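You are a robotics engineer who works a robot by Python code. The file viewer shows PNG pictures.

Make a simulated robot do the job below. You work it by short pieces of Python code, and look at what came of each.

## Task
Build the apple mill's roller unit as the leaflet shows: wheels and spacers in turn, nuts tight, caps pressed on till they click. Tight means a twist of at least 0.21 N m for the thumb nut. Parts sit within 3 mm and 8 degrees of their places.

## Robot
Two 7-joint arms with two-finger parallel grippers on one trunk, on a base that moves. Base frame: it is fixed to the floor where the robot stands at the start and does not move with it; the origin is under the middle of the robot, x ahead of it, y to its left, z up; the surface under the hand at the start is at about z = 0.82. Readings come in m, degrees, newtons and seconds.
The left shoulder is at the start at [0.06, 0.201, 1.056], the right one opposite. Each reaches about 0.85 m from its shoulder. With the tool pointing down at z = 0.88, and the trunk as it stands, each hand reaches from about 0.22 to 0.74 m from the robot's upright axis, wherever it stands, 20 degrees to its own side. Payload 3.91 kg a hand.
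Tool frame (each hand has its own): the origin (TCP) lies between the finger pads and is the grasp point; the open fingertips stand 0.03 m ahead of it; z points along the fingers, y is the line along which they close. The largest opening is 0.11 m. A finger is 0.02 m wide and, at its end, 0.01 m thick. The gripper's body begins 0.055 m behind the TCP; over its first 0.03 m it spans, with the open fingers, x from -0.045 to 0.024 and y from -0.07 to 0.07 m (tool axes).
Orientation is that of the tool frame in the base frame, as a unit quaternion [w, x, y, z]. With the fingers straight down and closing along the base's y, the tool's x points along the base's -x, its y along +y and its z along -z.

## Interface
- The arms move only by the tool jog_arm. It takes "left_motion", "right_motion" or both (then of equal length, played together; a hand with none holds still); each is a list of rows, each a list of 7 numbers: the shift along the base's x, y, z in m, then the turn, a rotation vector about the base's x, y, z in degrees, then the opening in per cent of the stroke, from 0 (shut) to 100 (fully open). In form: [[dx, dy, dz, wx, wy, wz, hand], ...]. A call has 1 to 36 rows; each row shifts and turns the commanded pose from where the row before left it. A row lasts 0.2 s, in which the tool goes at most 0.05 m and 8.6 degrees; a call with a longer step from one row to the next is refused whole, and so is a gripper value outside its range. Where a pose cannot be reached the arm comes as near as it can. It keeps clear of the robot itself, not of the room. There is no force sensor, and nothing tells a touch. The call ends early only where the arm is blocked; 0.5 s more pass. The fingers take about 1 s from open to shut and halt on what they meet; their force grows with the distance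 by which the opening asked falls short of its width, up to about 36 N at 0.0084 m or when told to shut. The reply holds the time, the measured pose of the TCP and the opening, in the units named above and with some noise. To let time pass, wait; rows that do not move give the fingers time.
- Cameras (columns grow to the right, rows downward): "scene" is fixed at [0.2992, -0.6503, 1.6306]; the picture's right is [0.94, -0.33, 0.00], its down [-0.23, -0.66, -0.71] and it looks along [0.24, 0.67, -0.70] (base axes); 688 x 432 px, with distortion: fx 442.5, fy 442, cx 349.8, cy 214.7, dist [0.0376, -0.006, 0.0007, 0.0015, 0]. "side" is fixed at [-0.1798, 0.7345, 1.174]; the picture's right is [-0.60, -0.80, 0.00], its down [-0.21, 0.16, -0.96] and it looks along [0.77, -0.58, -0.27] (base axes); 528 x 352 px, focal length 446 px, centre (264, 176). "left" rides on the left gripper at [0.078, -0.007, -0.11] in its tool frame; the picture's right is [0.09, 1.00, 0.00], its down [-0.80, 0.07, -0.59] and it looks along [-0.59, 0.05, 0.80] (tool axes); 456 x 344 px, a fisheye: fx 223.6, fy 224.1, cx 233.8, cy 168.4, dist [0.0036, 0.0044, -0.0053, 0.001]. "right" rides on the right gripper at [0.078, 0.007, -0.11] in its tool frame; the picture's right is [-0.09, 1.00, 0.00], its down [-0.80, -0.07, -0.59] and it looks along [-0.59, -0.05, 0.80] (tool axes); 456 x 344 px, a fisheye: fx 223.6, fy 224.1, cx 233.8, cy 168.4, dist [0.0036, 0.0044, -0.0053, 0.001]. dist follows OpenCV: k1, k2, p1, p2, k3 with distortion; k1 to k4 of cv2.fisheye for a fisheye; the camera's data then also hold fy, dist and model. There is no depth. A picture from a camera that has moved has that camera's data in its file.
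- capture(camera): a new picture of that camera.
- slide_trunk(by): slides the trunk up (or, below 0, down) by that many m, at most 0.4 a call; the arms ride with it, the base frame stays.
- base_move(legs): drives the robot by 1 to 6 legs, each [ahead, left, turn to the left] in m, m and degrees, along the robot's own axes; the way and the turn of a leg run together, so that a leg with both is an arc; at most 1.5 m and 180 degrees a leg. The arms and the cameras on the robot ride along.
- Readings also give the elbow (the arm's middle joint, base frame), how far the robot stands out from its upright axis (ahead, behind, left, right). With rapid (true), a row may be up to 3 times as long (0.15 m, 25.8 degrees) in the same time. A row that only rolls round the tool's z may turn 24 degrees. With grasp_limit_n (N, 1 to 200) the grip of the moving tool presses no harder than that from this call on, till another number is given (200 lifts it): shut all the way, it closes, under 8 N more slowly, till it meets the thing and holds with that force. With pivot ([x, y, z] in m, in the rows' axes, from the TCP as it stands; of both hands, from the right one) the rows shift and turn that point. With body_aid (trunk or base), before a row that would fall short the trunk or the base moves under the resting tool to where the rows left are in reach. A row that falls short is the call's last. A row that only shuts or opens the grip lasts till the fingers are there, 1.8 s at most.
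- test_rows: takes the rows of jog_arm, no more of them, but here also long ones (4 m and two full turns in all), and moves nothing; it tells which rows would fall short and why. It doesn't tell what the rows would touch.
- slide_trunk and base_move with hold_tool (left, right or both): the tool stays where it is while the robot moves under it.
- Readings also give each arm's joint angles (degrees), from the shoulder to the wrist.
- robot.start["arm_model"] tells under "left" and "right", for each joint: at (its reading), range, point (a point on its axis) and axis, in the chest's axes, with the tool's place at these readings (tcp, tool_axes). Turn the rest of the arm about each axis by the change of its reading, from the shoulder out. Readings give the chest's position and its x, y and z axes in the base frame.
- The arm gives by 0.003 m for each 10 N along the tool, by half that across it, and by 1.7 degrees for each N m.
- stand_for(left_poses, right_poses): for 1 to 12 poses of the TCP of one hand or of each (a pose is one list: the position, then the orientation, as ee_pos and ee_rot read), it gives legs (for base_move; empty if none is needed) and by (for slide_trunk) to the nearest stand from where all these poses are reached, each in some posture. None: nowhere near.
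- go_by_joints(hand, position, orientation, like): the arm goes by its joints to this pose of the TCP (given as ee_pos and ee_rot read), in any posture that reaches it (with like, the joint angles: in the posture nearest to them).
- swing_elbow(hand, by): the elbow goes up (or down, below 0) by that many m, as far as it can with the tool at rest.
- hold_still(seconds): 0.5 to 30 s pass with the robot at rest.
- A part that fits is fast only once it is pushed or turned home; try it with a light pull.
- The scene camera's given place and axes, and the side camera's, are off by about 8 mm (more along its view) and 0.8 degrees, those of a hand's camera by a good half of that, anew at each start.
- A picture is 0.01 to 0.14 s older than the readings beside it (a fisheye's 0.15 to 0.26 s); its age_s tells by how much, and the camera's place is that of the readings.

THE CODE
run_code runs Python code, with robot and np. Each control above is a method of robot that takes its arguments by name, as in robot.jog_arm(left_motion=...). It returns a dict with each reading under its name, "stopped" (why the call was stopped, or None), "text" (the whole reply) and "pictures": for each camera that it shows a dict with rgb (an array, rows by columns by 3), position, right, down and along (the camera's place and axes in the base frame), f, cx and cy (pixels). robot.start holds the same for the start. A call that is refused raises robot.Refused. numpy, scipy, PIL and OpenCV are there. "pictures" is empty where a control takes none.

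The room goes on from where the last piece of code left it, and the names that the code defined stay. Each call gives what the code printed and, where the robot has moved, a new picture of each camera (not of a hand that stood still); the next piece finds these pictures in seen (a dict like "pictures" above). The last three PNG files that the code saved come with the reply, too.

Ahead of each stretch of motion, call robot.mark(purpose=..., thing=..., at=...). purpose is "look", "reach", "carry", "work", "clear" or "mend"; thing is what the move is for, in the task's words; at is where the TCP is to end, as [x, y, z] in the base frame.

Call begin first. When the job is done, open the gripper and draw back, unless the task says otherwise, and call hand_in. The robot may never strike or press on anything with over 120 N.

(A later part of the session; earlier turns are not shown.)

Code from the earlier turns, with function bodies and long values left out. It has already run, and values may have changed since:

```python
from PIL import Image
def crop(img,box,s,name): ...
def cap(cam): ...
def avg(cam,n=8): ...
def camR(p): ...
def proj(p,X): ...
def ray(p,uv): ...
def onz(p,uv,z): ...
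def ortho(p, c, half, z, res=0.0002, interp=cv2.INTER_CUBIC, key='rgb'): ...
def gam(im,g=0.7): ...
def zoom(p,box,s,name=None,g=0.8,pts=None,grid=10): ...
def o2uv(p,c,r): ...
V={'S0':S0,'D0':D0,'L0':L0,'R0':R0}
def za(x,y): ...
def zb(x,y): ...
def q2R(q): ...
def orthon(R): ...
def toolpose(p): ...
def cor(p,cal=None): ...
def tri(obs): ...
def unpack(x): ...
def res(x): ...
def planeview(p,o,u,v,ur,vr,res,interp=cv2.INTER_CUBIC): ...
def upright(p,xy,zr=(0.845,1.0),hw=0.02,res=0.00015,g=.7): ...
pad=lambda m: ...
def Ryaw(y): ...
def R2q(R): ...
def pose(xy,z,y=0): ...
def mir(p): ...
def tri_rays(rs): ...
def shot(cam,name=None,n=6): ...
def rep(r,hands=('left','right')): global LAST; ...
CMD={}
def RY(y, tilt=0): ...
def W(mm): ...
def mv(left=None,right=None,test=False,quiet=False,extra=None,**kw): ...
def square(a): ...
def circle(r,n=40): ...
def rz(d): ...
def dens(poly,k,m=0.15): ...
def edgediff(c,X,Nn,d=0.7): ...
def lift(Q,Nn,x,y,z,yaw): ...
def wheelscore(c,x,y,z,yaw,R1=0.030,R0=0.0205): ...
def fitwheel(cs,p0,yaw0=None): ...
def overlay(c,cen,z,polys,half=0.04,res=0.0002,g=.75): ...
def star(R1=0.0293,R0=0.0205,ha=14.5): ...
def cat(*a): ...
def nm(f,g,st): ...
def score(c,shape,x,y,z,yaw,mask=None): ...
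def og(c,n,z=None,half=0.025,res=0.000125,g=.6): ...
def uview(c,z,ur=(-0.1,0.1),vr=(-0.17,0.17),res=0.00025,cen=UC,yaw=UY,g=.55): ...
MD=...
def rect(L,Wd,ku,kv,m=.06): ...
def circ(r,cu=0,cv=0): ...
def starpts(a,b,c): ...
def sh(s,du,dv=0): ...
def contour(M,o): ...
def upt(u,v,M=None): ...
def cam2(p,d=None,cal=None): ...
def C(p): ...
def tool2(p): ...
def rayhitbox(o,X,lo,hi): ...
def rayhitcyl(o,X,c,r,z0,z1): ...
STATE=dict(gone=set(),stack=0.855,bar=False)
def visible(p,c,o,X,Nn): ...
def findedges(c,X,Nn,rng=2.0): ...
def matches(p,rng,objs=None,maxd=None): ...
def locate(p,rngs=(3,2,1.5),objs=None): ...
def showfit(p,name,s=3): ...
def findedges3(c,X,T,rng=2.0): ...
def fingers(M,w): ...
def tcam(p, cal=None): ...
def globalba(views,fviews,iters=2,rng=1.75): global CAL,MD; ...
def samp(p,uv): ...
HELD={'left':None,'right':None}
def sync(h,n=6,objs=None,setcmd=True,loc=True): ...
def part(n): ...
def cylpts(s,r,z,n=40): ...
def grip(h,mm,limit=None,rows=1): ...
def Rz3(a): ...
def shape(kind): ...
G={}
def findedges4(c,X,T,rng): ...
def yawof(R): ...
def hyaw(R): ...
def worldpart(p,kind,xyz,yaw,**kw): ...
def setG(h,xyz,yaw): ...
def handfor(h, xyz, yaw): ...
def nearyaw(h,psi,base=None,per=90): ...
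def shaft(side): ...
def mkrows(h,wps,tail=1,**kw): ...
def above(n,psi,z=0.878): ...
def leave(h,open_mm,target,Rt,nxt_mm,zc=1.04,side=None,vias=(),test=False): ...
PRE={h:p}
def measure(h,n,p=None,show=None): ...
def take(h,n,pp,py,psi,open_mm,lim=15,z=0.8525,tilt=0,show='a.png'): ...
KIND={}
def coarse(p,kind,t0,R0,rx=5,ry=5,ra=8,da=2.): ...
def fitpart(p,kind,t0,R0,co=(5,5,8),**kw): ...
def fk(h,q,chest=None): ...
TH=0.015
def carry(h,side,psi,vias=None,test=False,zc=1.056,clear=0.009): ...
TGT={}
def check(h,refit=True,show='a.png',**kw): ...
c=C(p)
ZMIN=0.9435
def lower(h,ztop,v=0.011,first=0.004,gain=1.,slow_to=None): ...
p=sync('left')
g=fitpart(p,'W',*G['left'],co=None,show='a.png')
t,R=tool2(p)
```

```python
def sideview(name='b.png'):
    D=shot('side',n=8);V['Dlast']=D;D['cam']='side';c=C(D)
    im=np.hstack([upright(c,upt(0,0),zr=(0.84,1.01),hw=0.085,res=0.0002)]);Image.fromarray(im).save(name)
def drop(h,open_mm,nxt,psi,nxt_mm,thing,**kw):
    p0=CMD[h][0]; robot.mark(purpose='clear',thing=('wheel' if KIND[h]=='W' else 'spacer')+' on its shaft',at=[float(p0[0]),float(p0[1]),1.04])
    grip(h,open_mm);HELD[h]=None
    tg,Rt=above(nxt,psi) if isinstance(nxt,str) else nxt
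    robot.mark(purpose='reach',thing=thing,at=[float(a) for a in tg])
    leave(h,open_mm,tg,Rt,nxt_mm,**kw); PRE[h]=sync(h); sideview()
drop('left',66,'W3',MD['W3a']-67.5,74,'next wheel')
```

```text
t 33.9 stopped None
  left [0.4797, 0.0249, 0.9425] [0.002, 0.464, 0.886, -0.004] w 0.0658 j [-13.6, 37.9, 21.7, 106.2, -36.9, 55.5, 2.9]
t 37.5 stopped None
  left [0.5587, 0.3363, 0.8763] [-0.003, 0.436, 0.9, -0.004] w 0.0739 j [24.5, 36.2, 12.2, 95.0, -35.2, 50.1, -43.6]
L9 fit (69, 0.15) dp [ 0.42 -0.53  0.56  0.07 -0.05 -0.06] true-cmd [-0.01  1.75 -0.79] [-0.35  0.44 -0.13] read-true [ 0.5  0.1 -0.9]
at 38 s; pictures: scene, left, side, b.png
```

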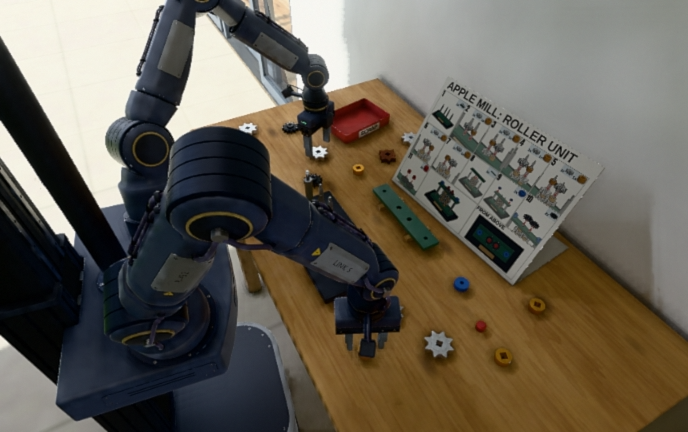

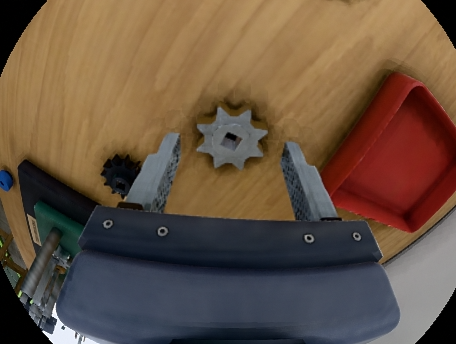

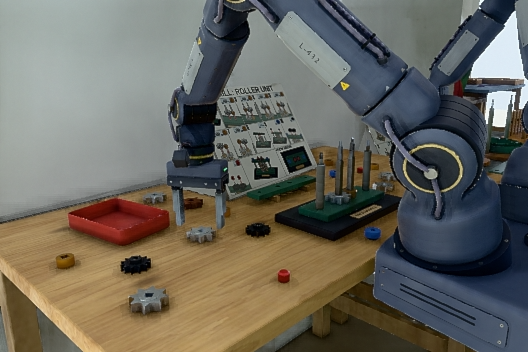

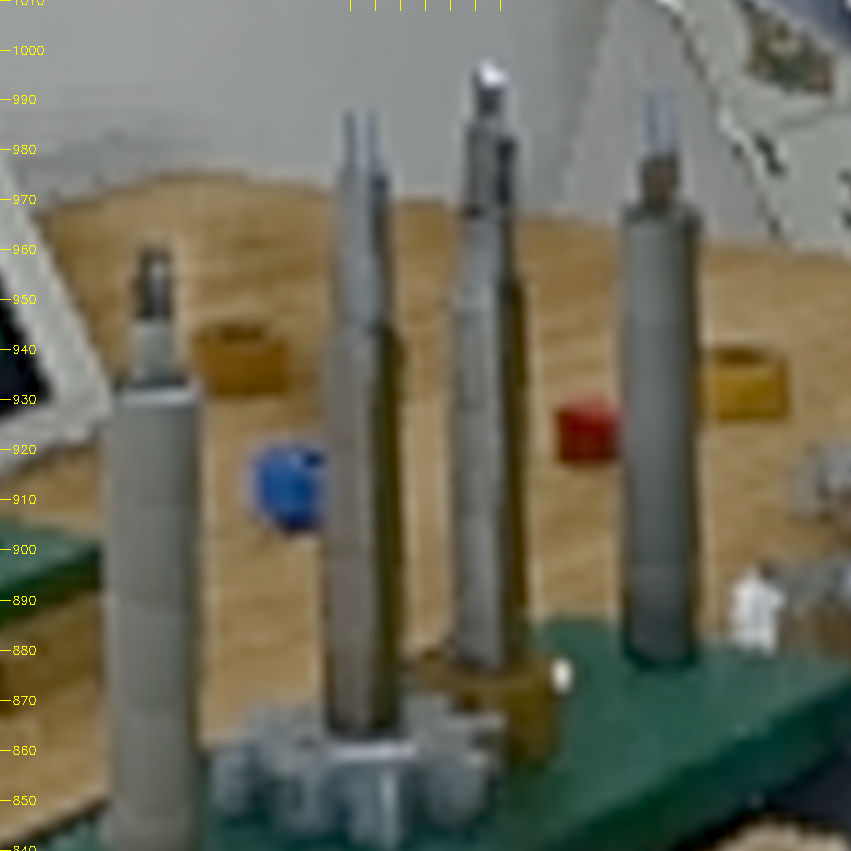

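```python
h='right';PRE[h]=sync(h)
pp,py=measure(h,'Sp4')
take(h,'Sp4',pp,py,hyaw(CMD[h][1]),44,show='b.png')
p,e=carry(h,'L',99)
```

```text
R10 fit (153, 0.25) dp [ 0.18 -1.3   1.36 -0.06 -0.03 -0.12] true-cmd [ 0.57 -0.13  0.05] [-0.06 -0.04 -0.03] read-true [-0.4  0.  -1. ]
  coarse [-0.1 -0.1 -0. ] -2.0
  part fit d [ 0.16  0.19  0.06  0.   -0.   -3.15] n 84 med 0.13 in tool [ 1.56 -1.35 42.5 ]
Sp4 [ 0.4703 -0.2814  0.8347] -23.17425889259835
t 40.1 stopped None
  right [0.4699, -0.2805, 0.8527] [0.001, -0.597, 0.802, 0.0] w 0.0294 j [4.3, 30.3, -10.2, 117.7, -28.8, 30.8, -61.5]
R11 fit None dp [0. 0. 0. 0. 0. 0.] true-cmd [0.16 0.48 0.42] [ 0.07 -0.07 -0.23] read-true [-0.6  0.4 -0.2]
  coarse [-0.1 -0.1  0. ] 4.0
  part fit d [ 0.18 -0.09 -0.21 -0.08  0.03 -1.38] n 67 med 0.13 in tool [ 0.18 -0.07 18.05]
  in-hand yaw -93.97566660199435
psi 103.11835897489836
t 43.8 stopped None
  right [0.4789, 0.0296, 1.0346] [-0.002, 0.783, -0.623, -0.001] w 0.0294 j [-30.7, 34.1, 12.5, 93.1, -23.2, 68.9, -49.7]
R12 fit (222, 0.13) dp [-0.66 -1.04  1.11 -0.03 -0.22 -0.02] true-cmd [ 0.6  -0.21  1.34] [ 0.15 -0.12 -0.16] read-true [-1.8  0.9 -1.3]
  part fit d [ 0.03  0.07 -0.11 -0.09 -0.02 -0.21] n 68 med 0.12 in tool [ 0.11 -0.11 18.16]
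  part-shaft [   0.65   -0.08 1017.73] yaw err -0.37 tilt [-0.003 -0.001]
at 44 s; pictures: scene, right, side, b.png, a.png
```

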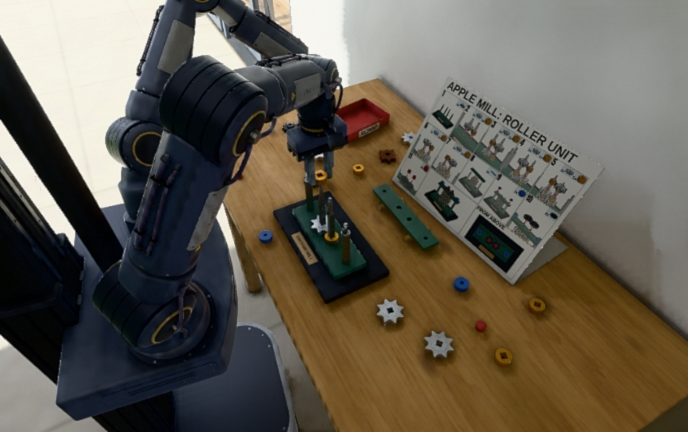

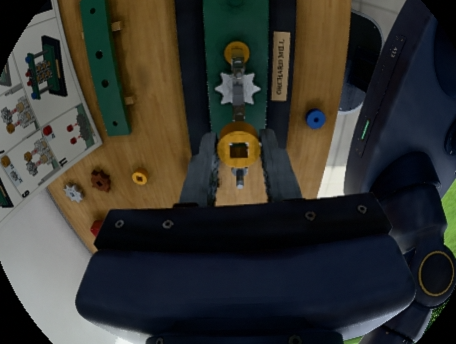

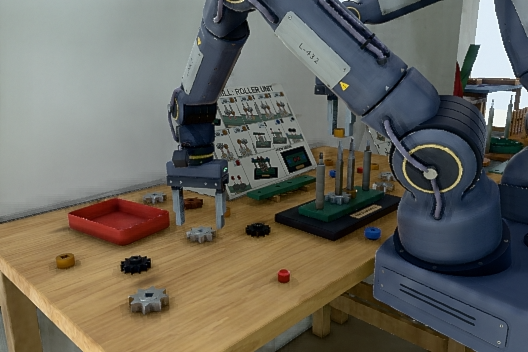

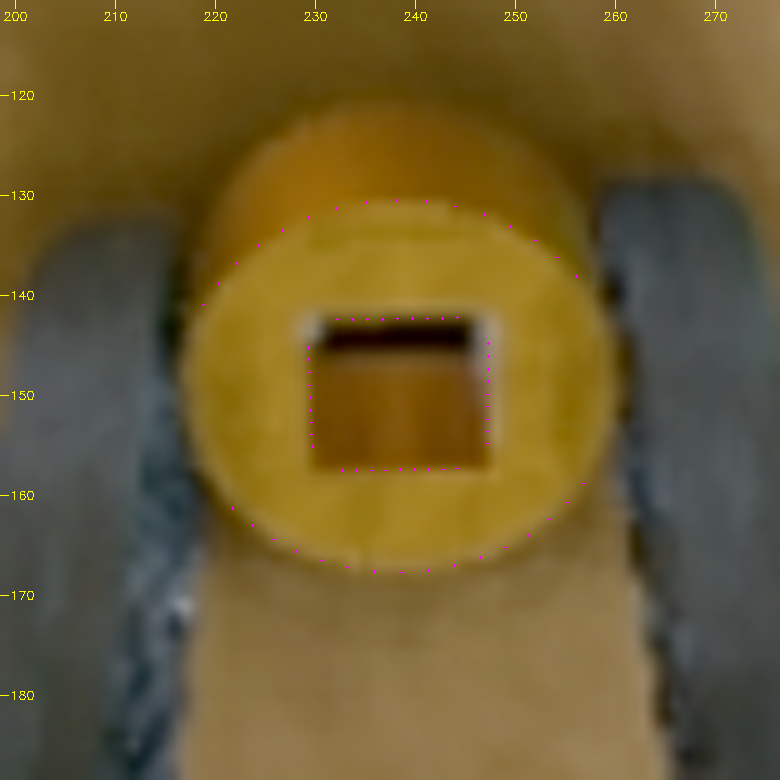

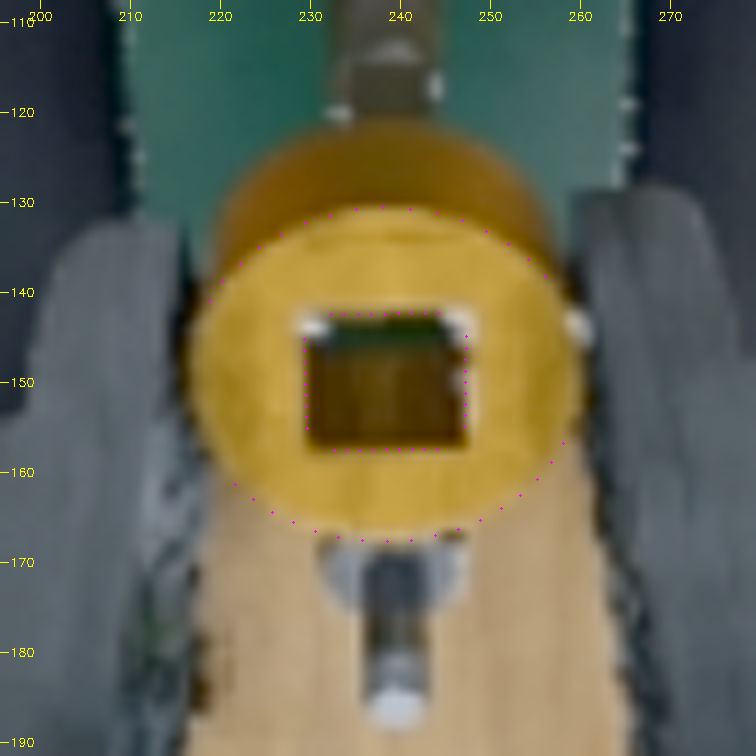

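```python
def seated(h,show='a.png'):
    p=sync(h,n=4);g=fitpart(p,KIND[h],*G[h],co=None,rngs=(3,2,1.5),sig=(2,2,3,.5,.5,5),show=show,half=.038 if KIND[h]=='W' else .025,mask=lambda X,Xt,c:np.linalg.norm(X,axis=1)>0.0125)
    t,R=tool2(p);e=(t+R@g[0]-np.r_[TGT[h][0],0])*1e3; sl=np.linalg.norm(g[0]-G[h][0])*1e3; print('  on shaft',e.round(2),'slip',round(sl,2)); return sl<2.0 and e[2]<952
lower(h,0.885,gain=0.8)
if seated(h):
    STATE['stack']=0.885; drop(h,42,'Sp5',77,48,'next spacer')
```

```text
t 46.0 stopped None
  right [0.4783, 0.0278, 0.9429] [0.0, 0.784, -0.621, -0.002] w 0.0294 j [-29.0, 41.8, 9.7, 100.2, -27.6, 54.3, -46.9]
R13 fit (150, 0.13) dp [ 1.42 -1.51  1.22 -0.02 -0.07  0.03] true-cmd [ 0.6  -1.03  1.54] [ 0.07  0.19 -0.04] read-true [-2.5  0.1 -2.1]
  part fit d [-0.12  0.21 -0.26  0.02 -0.09  0.  ] n 29 med 0.13 in tool [-0.1  -0.01 18.43]
  on shaft [  0.52  -0.83 926.61] slip 0.35
t 46.8 stopped None
  right [0.4799, 0.0266, 0.9419] [0.0, 0.784, -0.621, -0.002] w 0.0422 j [-28.9, 42.0, 9.6, 100.0, -27.6, 54.3, -46.9]
t 51.2 stopped None
  right [0.7088, -0.3764, 0.8748] [0.001, -0.624, 0.782, 0.001] w 0.047 j [15.5, 58.8, 0.4, 48.0, -21.0, 69.0, -85.5]
R14 fit (80, 0.14) dp [ 0.03 -3.31 -0.66 -0.04  0.03 -0.06] true-cmd [-1.71 -0.03 -2.49] [0.14 0.19 0.04] read-true [-0.8  2.2 -0.7]
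at 51 s; pictures: scene, right, side, a.png, b.png
```

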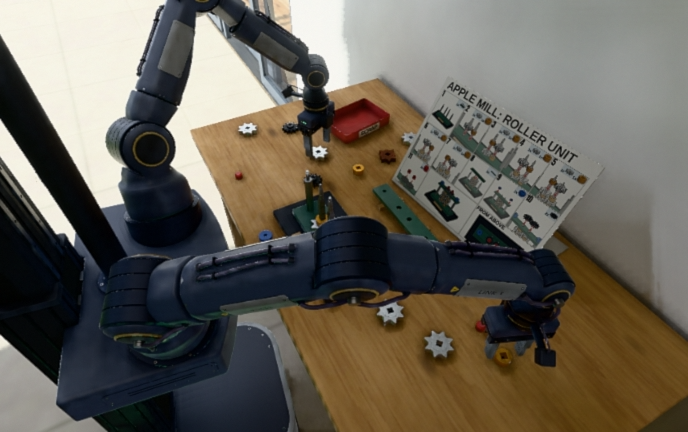

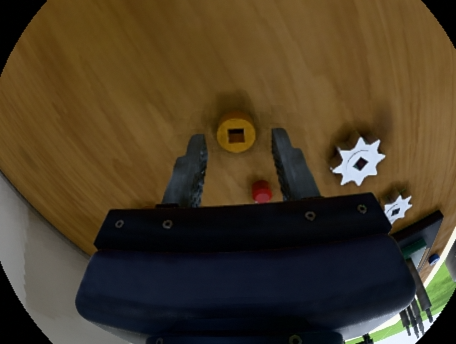

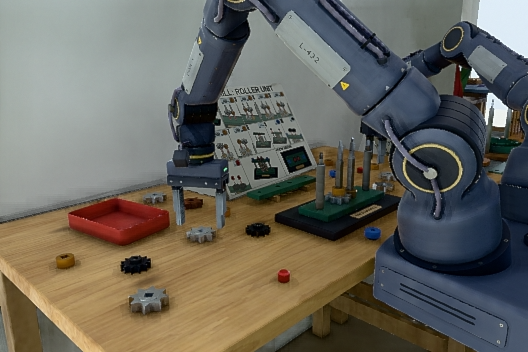

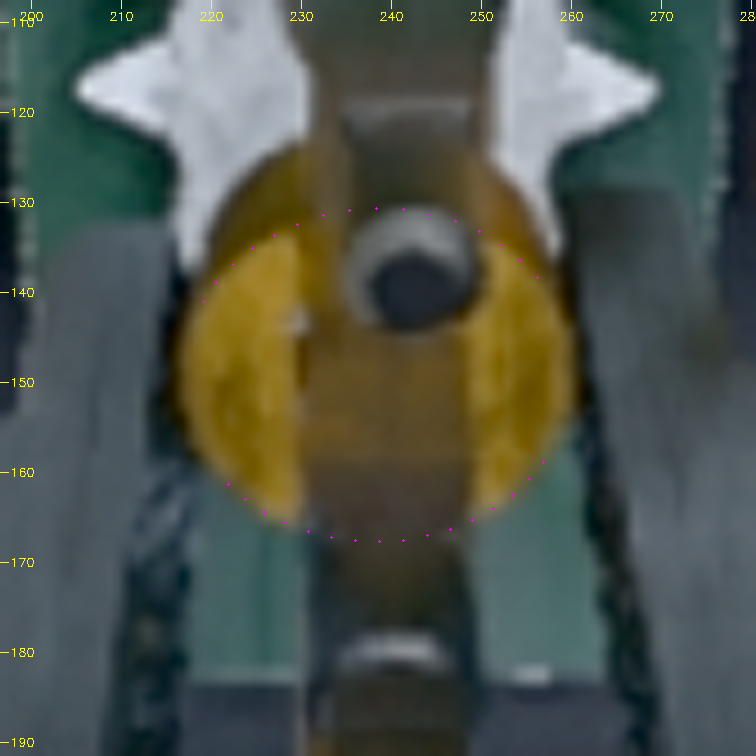

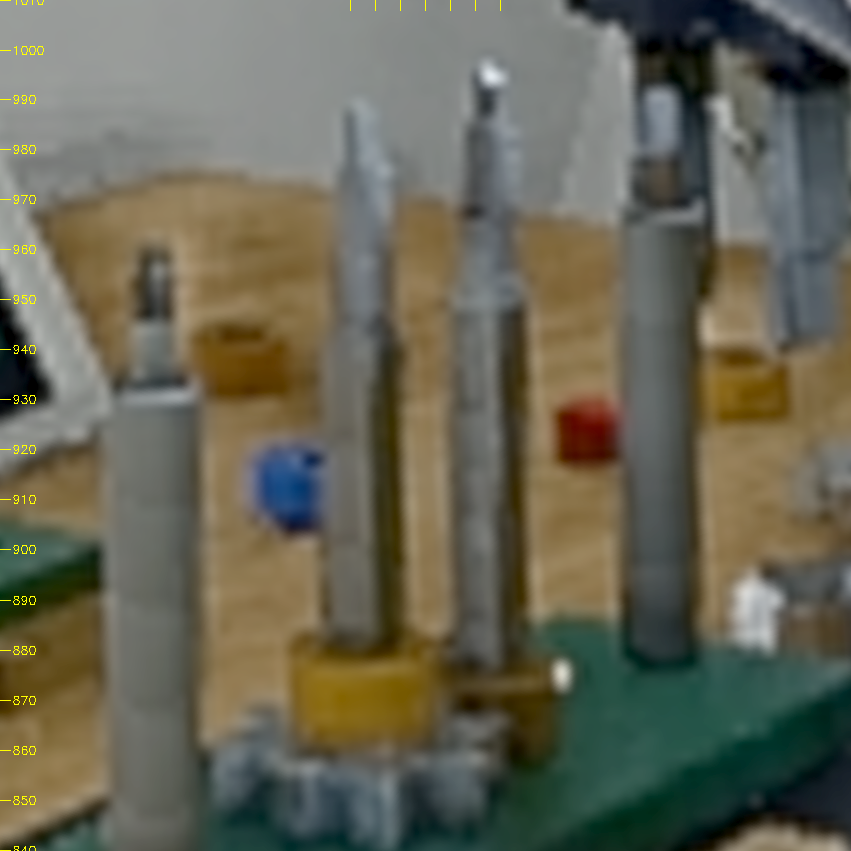

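```python
h='left';PRE[h]=sync(h)
pp,py=measure(h,'W3')
take(h,'W3',pp,py,py-67.5,70,show='b.png')
p,e=carry(h,'R',-70)
```

```text
L10 fit (69, 0.24) dp [ 0.   -0.02  0.63  0.05 -0.04  0.03] true-cmd [ 0.4  -0.77  0.47] [-0.01  0.01 -0.01] read-true [-0.5 -0.9 -1.2]
  coarse [-0.1 -0.1  0. ] -0.0
  part fit d [ 0.08  0.15 -0.26  0.    0.   -0.39] n 100 med 0.25 in tool [-0.48 -0.48 43.35]
W3 [0.5582 0.3345 0.8343] 15.469866091372559
t 53.8 stopped None
  left [0.5557, 0.3329, 0.851] [0.001, 0.436, 0.9, 0.002] w 0.0537 j [24.1, 38.5, 10.5, 96.5, -37.4, 45.6, -41.4]
L11 fit None dp [0. 0. 0. 0. 0. 0.] true-cmd [-0.66 -0.45 -0.32] [ 0.11 -0.3   0.22] read-true [-1.8 -1.1 -1.2]
  coarse [-0.1  0.6  0. ] -2.0
  part fit d [ 0.21 -0.46 -0.81  0.34  0.32  0.55] n 87 med 0.26 in tool [ 0.08  0.13 18.97]
  in-hand yaw 66.05123923234041
psi -56.9069739243749
t 57.4 stopped None
  left [0.4854, -0.0185, 1.0337] [0.004, 0.476, 0.879, 0.002] w 0.0537 j [-20.0, 35.3, 25.7, 93.7, -31.3, 71.1, 1.0]
L12 fit (210, 0.14) dp [-1.57 -1.3   0.84  0.03 -0.12 -0.14] true-cmd [-1.08 -0.75 -0.99] [ 0.24 -0.41 -0.12] read-true [-0.9 -0.9 -0.8]
  part fit d [ 0.1  -0.11 -0.14  0.16  0.02  0.16] n 88 med 0.26 in tool [-0.06  0.18 19.1 ]
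  part-shaft [  -0.83   -0.77 1015.38] yaw err 0.04 tilt [-0.006 -0.007]
at 57 s; pictures: scene, left, side, b.png, a.png
```

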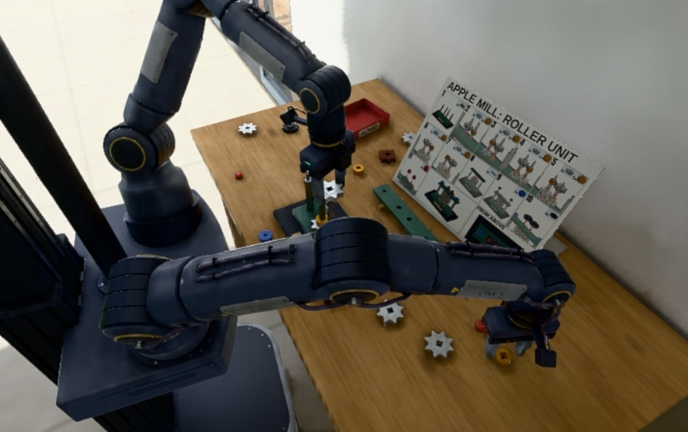

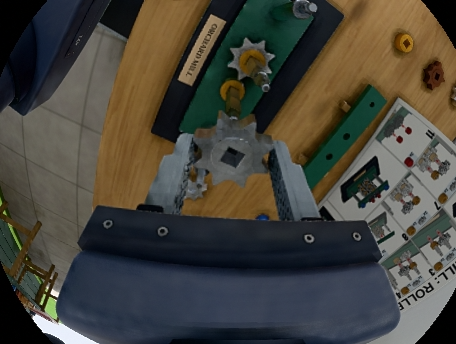

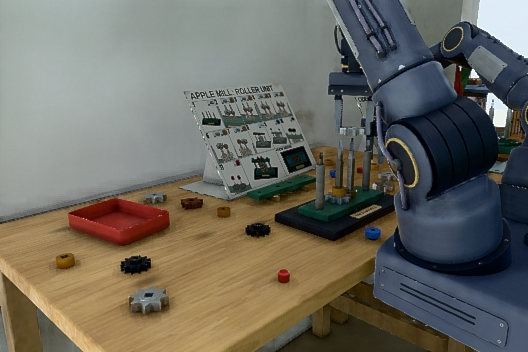

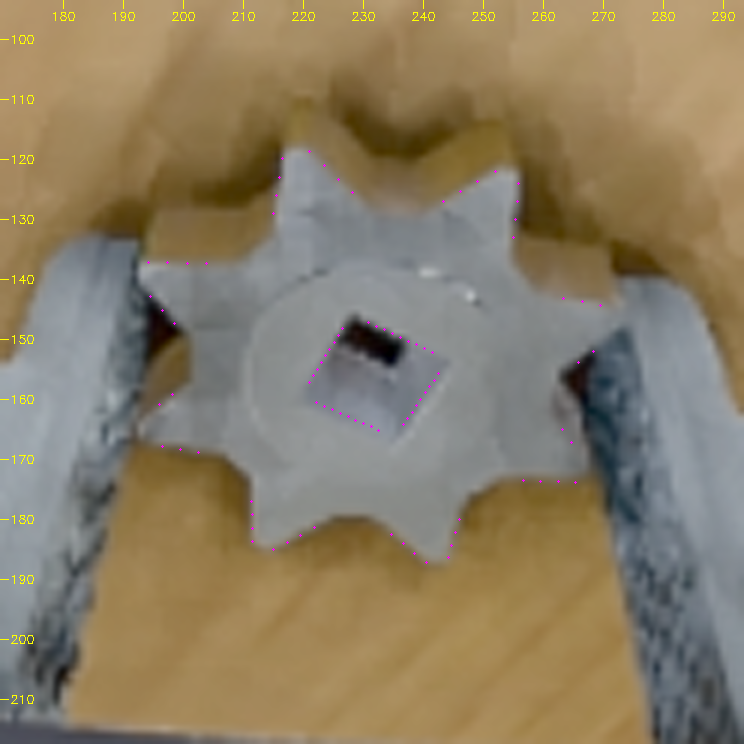

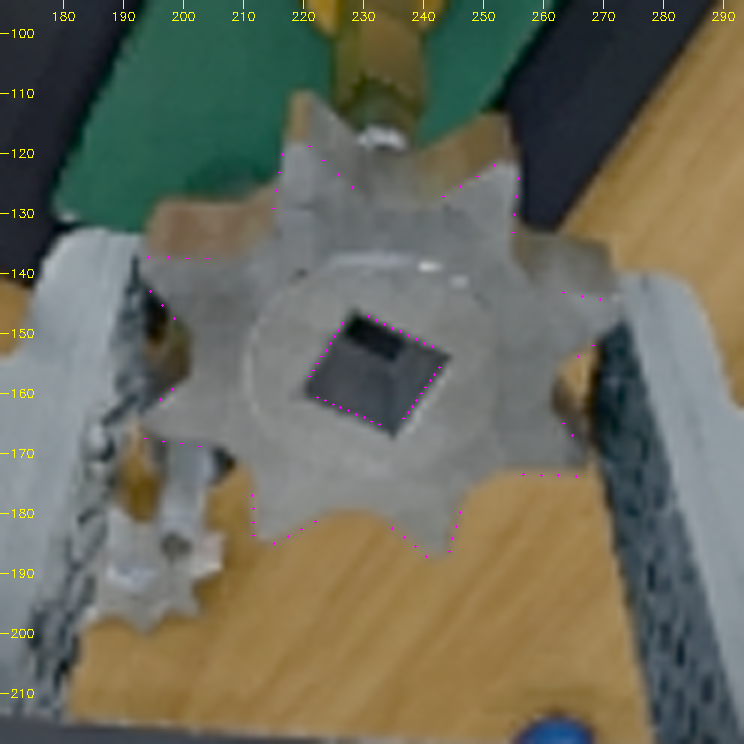

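```python
_shape=shape
def shape(kind):
    X,T=_shape(kind)
    if kind=='W': X=X.copy(); X[np.linalg.norm(X,axis=1)>0.012,2]=-0.0009
    return X,T
def insert(h,two=True):
    if two:
        lower(h,0.968+TH,gain=0.7); p,e=check(h,refit=False)
        if np.hypot(*e[:2])>2.2: print('large offset'); return False
        lower(h,0.87,v=0.010,first=0.002,gain=0.7)
    else: lower(h,0.87,gain=0.8)
    return seated(h)
G[h]=fitpart(p,'W',*G[h],co=None,rngs=(2,1.5,1.25),sig=(2,2,1,.3,.3,5))
if insert(h): drop(h,66,'W1',MD['W1a']-67.5,74,'next wheel')
```

```text
part fit d [ 0.12 -0.12  0.19  0.03  0.01 -0.09] n 90 med 0.27 in tool [-0.22  0.25 18.92]
t 58.8 stopped None
  left [0.4883, -0.0168, 1.0022] [0.003, 0.476, 0.879, -0.003] w 0.0537 j [-19.1, 37.4, 24.4, 96.6, -32.7, 66.0, 1.7]
L13 fit (210, 0.14) dp [-0.93  0.21  0.37  0.04 -0.06 -0.06] true-cmd [1.07 2.13 0.41] [ 0.03 -0.02 -0.03] read-true [ 0.4 -2.  -0.1]
  part-shaft [  0.87   1.88 983.41] yaw err -0.03 tilt [-0. -0.]
t 60.7 stopped None
  left [0.4869, -0.0184, 0.9425] [0.004, 0.476, 0.879, 0.0] w 0.0537 j [-19.3, 42.8, 21.0, 100.5, -36.8, 57.2, 5.0]
L14 fit (156, 0.13) dp [-0.27  1.25  2.08 -0.05 -0.12 -0.16] true-cmd [-0.4  -1.35  0.4 ] [ 0.16 -0.09 -0.03] read-true [-0.  -1.  -1.4]
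  part fit d [ 0.18 -0.45 -0.68  0.01  0.21  0.01] n 51 med 0.14 in tool [-0.7   0.23 19.6 ]
  on shaft [  0.15  -1.15 924.31] slip 0.83
t 61.5 stopped None
  left [0.4859, -0.0202, 0.9424] [0.004, 0.477, 0.879, -0.004] w 0.066 j [-19.0, 42.9, 21.3, 100.4, -36.5, 57.0, 4.7]
t 66.0 stopped None
  left [0.388, 0.516, 0.8771] [0.001, 0.112, 0.994, -0.005] w 0.074 j [43.0, 21.9, -8.2, 103.9, -14.3, 40.1, -53.4]
L15 fit (58, 0.14) dp [-0.17 -0.31  0.23  0.05  0.01  0.03] true-cmd [-0.02 -1.44 -0.41] [-0.54 -0.1   0.02] read-true [ 0.1  0.2 -0.5]
at 66 s; pictures: scene, left, side, a.png, b.png
```

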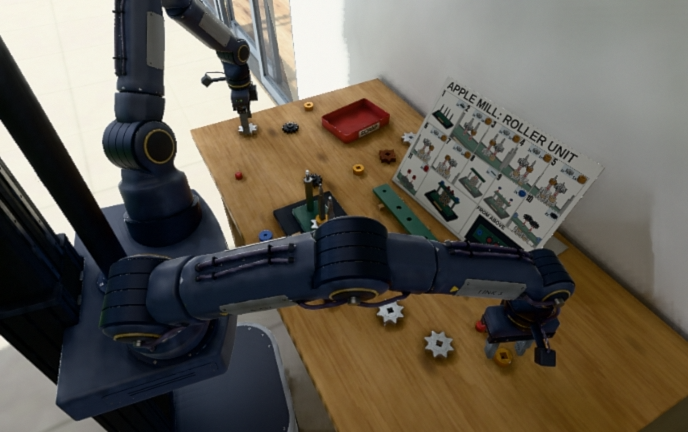

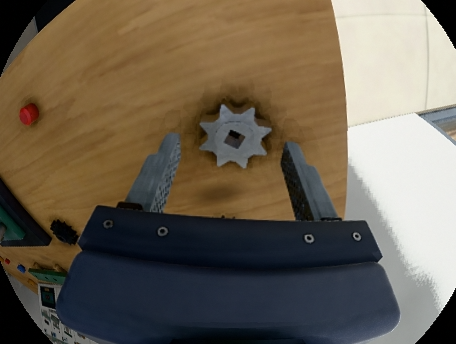

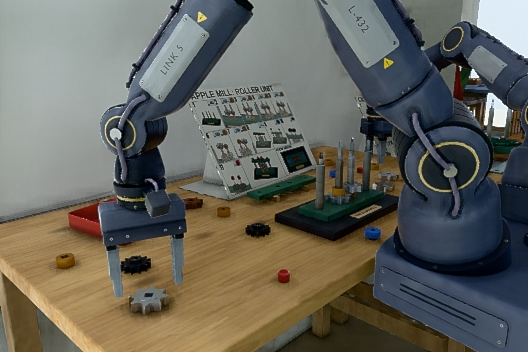

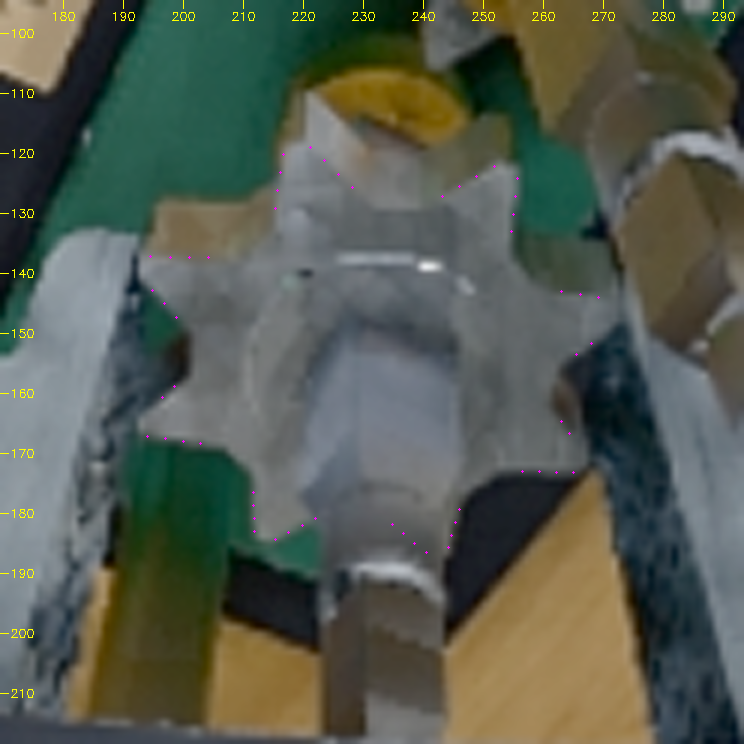

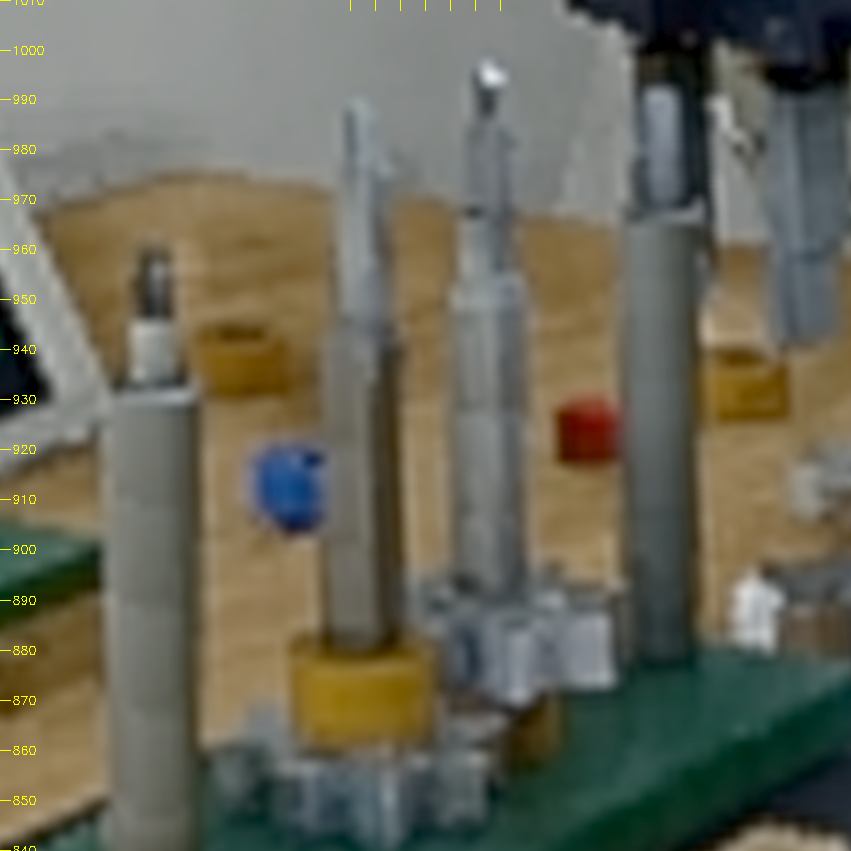

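```python
h='right';PRE[h]=sync(h)
pp,py=measure(h,'Sp5')
take(h,'Sp5',pp,py,hyaw(CMD[h][1]),44,show='c.png')
p,e=carry(h,'R',99)
```

```text
R15 fit (81, 0.14) dp [-0.48 -0.59  0.11 -0.04  0.03  0.02] true-cmd [-0.64  1.86  0.4 ] [-0.06 -0.04 -0.  ] read-true [ 0.4  0.5 -0. ]
  coarse [-0.1 -0.1 -0. ] -2.0
  part fit d [ 0.09  0.22  0.03  0.   -0.    1.52] n 84 med 0.13 in tool [ 1.17 -2.82 41.27]
Sp5 [ 0.7113 -0.3784  0.8346] -13.641180709313138
t 68.6 stopped None
  right [0.7107, -0.3778, 0.8535] [0.0, -0.623, 0.782, -0.003] w 0.0295 j [16.1, 61.1, 0.1, 47.7, -21.4, 66.5, -85.4]
R16 fit None dp [0. 0. 0. 0. 0. 0.] true-cmd [-0.53  1.52  1.75] [-0.2  -0.26  0.02] read-true [-0.1 -0.9 -0.8]
  coarse [-0.1 -0.8  0. ] -2.0
  part fit d [ 0.07  0.48 -0.25 -0.02  0.06 -0.91] n 68 med 0.13 in tool [ 0.33  0.01 18.12]
  in-hand yaw -93.5935157209276
psi 102.73623249772687
t 72.1 stopped None
  right [0.487, -0.0135, 1.036] [0.0, 0.78, -0.626, 0.004] w 0.0294 j [-25.6, 30.2, 12.6, 96.5, -24.4, 68.3, -53.3]
R17 fit (218, 0.13) dp [ 0.75 -0.97  0.51 -0.05  0.07  0.04] true-cmd [0.94 2.96 0.86] [-0.27 -0.27 -0.29] read-true [-1.4  0.1  0.5]
  part fit d [0.02 0.02 0.06 0.2  0.03 0.2 ] n 68 med 0.12 in tool [ 0.3  -0.   18.06]
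  part-shaft [   1.03    2.9  1017.42] yaw err -0.08 tilt [-0.004  0.001]
at 72 s; pictures: scene, right, side, c.png, a.png
```

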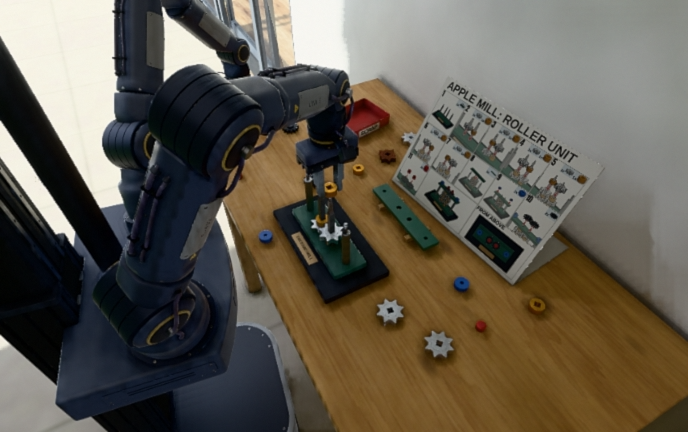

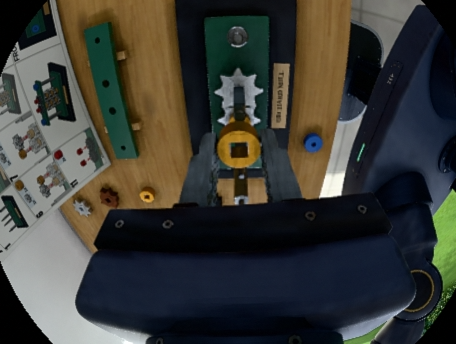

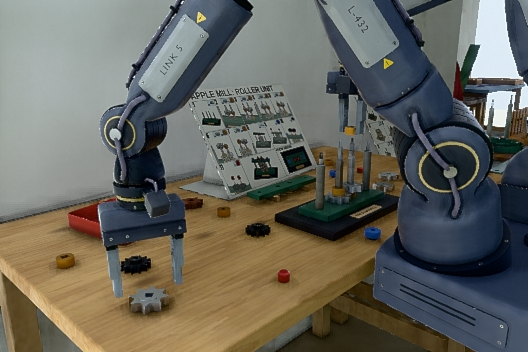

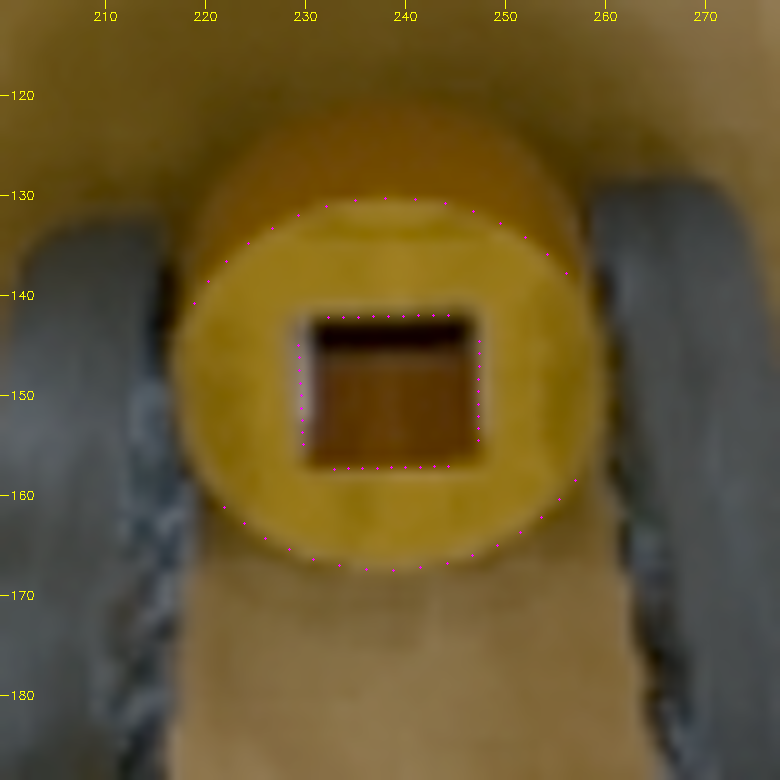

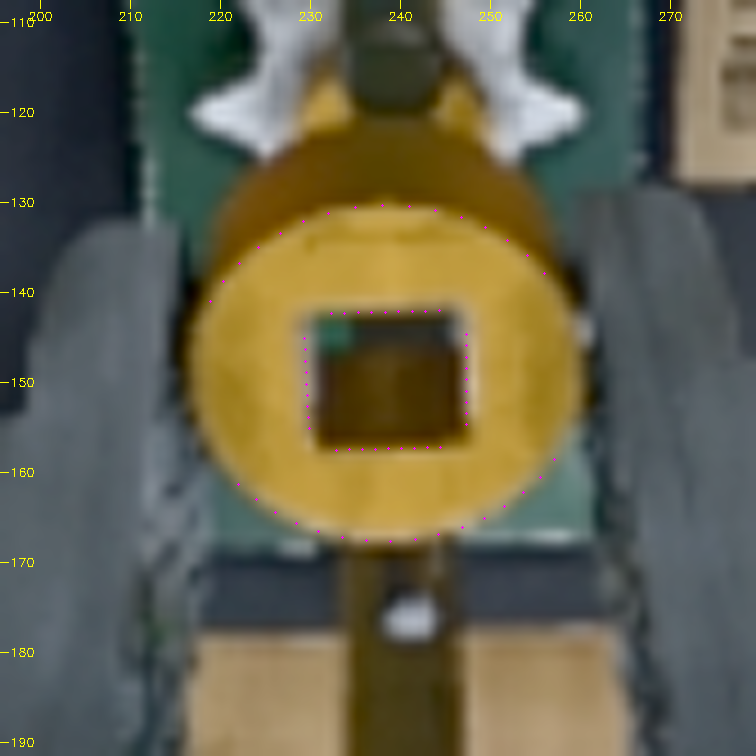

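```python
if insert(h):
    STATE['stack']=0.90; drop(h,42,'W5',MD['W5a']+67.5,74,'next wheel')
```

```text
t 74.2 stopped None
  right [0.4874, -0.0178, 0.999] [0.003, 0.782, -0.623, -0.001] w 0.0294 j [-25.5, 32.4, 9.8, 99.8, -24.6, 62.4, -54.4]
R18 fit (202, 0.13) dp [ 1.16  1.27  0.28 -0.01 -0.22 -0.13] true-cmd [ 0.75 -1.64 -0.65] [0.01 0.12 0.44] read-true [-1.1 -0.5 -1.4]
  part-shaft [  1.02  -0.77 982.35] yaw err 0.44 tilt [ 0.002 -0.   ]
t 76.2 stopped None
  right [0.4862, -0.0179, 0.9448] [-0.004, 0.779, -0.627, 0.003] w 0.0295 j [-24.9, 37.2, 7.8, 104.3, -27.9, 52.6, -51.1]
R19 fit (178, 0.13) dp [ 0.3  -1.2   1.12 -0.12 -0.19 -0.15] true-cmd [-0.9  -0.3   2.22] [ 0.31 -0.48 -0.18] read-true [-0.6 -0.9 -0.9]
  part fit d [ 0.04  0.47 -1.06 -0.05 -0.02 -0.  ] n 32 med 0.13 in tool [-0.16 -0.07 19.12]
  on shaft [ -0.46   0.05 926.6 ] slip 1.16
t 77.2 stopped None
  right [0.4847, -0.02, 0.9443] [-0.003, 0.779, -0.627, 0.002] w 0.0424 j [-24.8, 37.0, 7.7, 104.7, -28.0, 52.4, -51.1]
t 80.1 stopped None
  right [0.5484, -0.2198, 0.8748] [-0.004, -0.543, 0.84, 0.003] w 0.0742 j [-2.6, 37.8, -5.2, 101.8, -25.0, 43.2, -48.4]
R20 fit (145, 0.14) dp [-0.77 -1.94  0.1  -0.18  0.12 -0.  ] true-cmd [ 1.18 -1.83 -2.4 ] [-0.05  0.65 -0.01] read-true [-0.8  0.5 -0.8]
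at 80 s; pictures: scene, right, side, a.png, b.png
```

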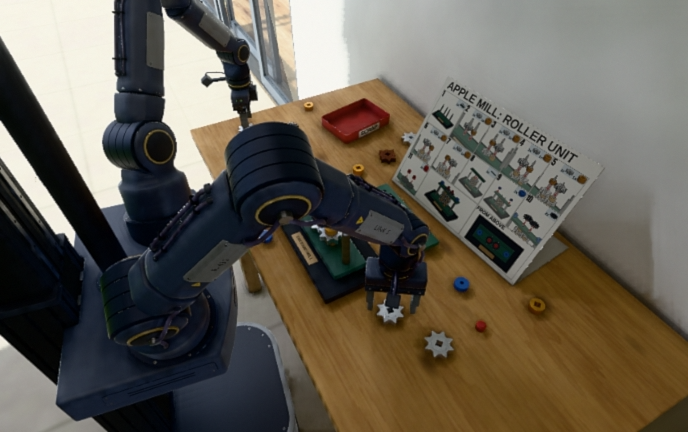

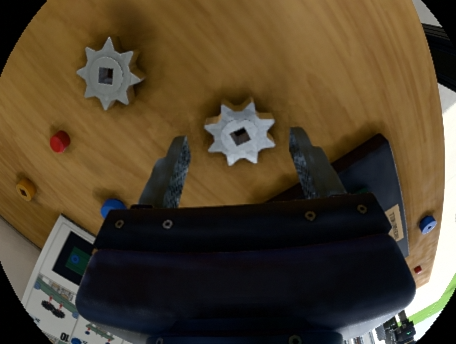

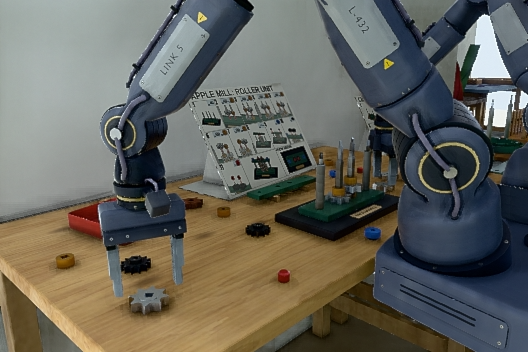

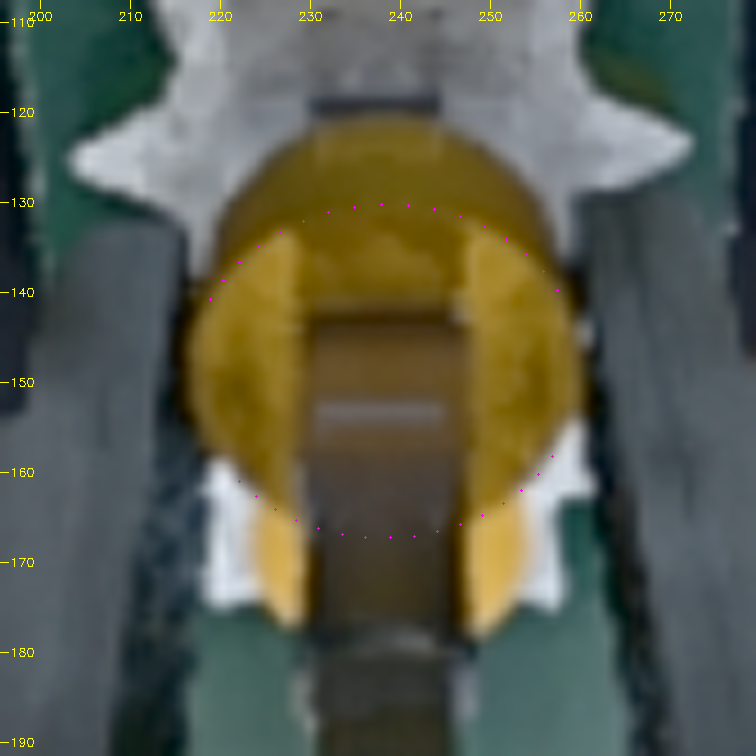

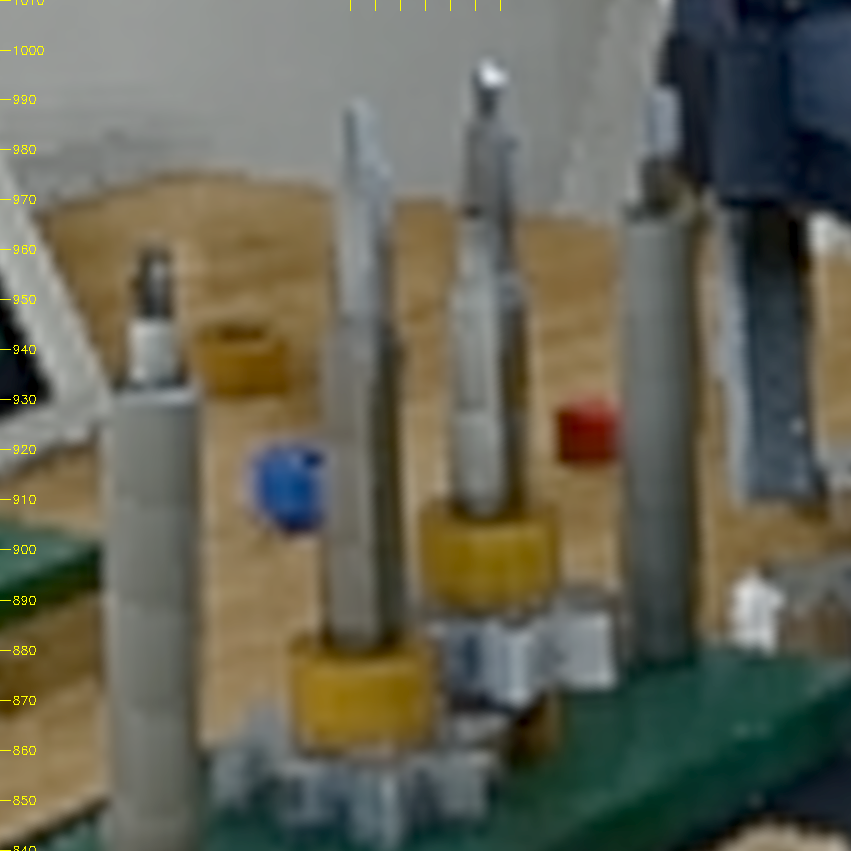

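```python
for k in('L5','L6','L7','L12'): measure('left','Sp2',V[k])
h='left';PRE[h]=sync(h)
pp,py=measure(h,'W1')
take(h,'W1',pp,py,py-67.5,70,show='c.png')
p,e=carry(h,'L',-70)
```

```text
coarse [-0.1 -0.1  0. ] 6.0
  part fit d [ 0.41  0.08  0.02  0.   -0.   -0.17] n 84 med 0.12 in tool [ 72.2  245.98 203.42]
Sp2 [0.6429 0.2291 0.8346] -1.1640580266077363
  coarse [ 0.6 -0.1 -0. ] 6.0
  part fit d [-0.14  0.2  -0.01  0.   -0.    2.74] n 84 med 0.12 in tool [ 79.33 247.88 185.71]
Sp2 [0.643  0.2291 0.8346] 1.7497757015588495
  coarse [-0.1 -0.1  0. ] 8.0
  part fit d [ 0.45  0.12  0.03  0.   -0.   -0.15] n 84 med 0.12 in tool [ 75.16 246.68 169.08]
Sp2 [0.6429 0.2291 0.8346] 0.857088882888158
  coarse [ 0.6 -0.1  0. ] 4.0
  part fit d [-0.27 -0.05 -0.    0.   -0.    2.01] n 84 med 0.11 in tool [123.18 263.36 201.8 ]
Sp2 [0.6429 0.2289 0.8346] -0.9861034990477162
L16 fit (58, 0.13) dp [ 0.52 -0.9   0.23  0.08  0.01  0.03] true-cmd [ 0.71 -0.42  0.03] [ 0.02 -0.02 -0.  ] read-true [-0.5  0.2 -1.5]
  coarse [-0.1 -0.1  0. ] -0.0
  part fit d [ 0.19 -0.02  0.09 -0.    0.   -0.06] n 100 med 0.13 in tool [ 1.12  2.05 42.9 ]
W1 [0.3881 0.5173 0.8347] 54.44161875428217
t 83.0 stopped None
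  left [0.3869, 0.5175, 0.8526] [0.002, 0.113, 0.994, 0.001] w 0.0541 j [43.5, 24.9, -8.7, 104.3, -14.9, 36.0, -53.0]
L17 fit None dp [0. 0. 0. 0. 0. 0.] true-cmd [-0.31  0.88  0.05] [ 0.11 -0.2   0.11] read-true [-0.9 -0.6  0. ]
  coarse [-0.1 -0.1  0. ] -0.0
  part fit d [ 0.34 -0.11 -0.65  0.17  0.11 -0.31] n 93 med 0.25 in tool [-0.29  0.14 18.46]
  in-hand yaw 67.19452722266696
psi -58.05154896651321
t 87.4 stopped None
  left [0.4782, 0.0288, 1.035] [0.001, 0.484, 0.875, -0.001] w 0.0541 j [-17.0, 28.4, 22.4, 99.7, -28.1, 69.1, -6.1]
L18 fit (187, 0.13) dp [ 0.11 -1.45 -0.19  0.13 -0.02 -0.09] true-cmd [-0.96 -0.85  0.45] [ 0.11 -0.01  0.12] read-true [-0.7  0.7 -0.4]
  part fit d [-0.5   0.69  0.13 -0.43 -0.24  0.03] n 93 med 0.37 in tool [ 0.54 -0.05 18.33]
  part-shaft [  -1.55   -0.21 1017.08] yaw err 0.15 tilt [-0.006  0.005]
at 87 s; pictures: scene, left, side, c.png, a.png
```

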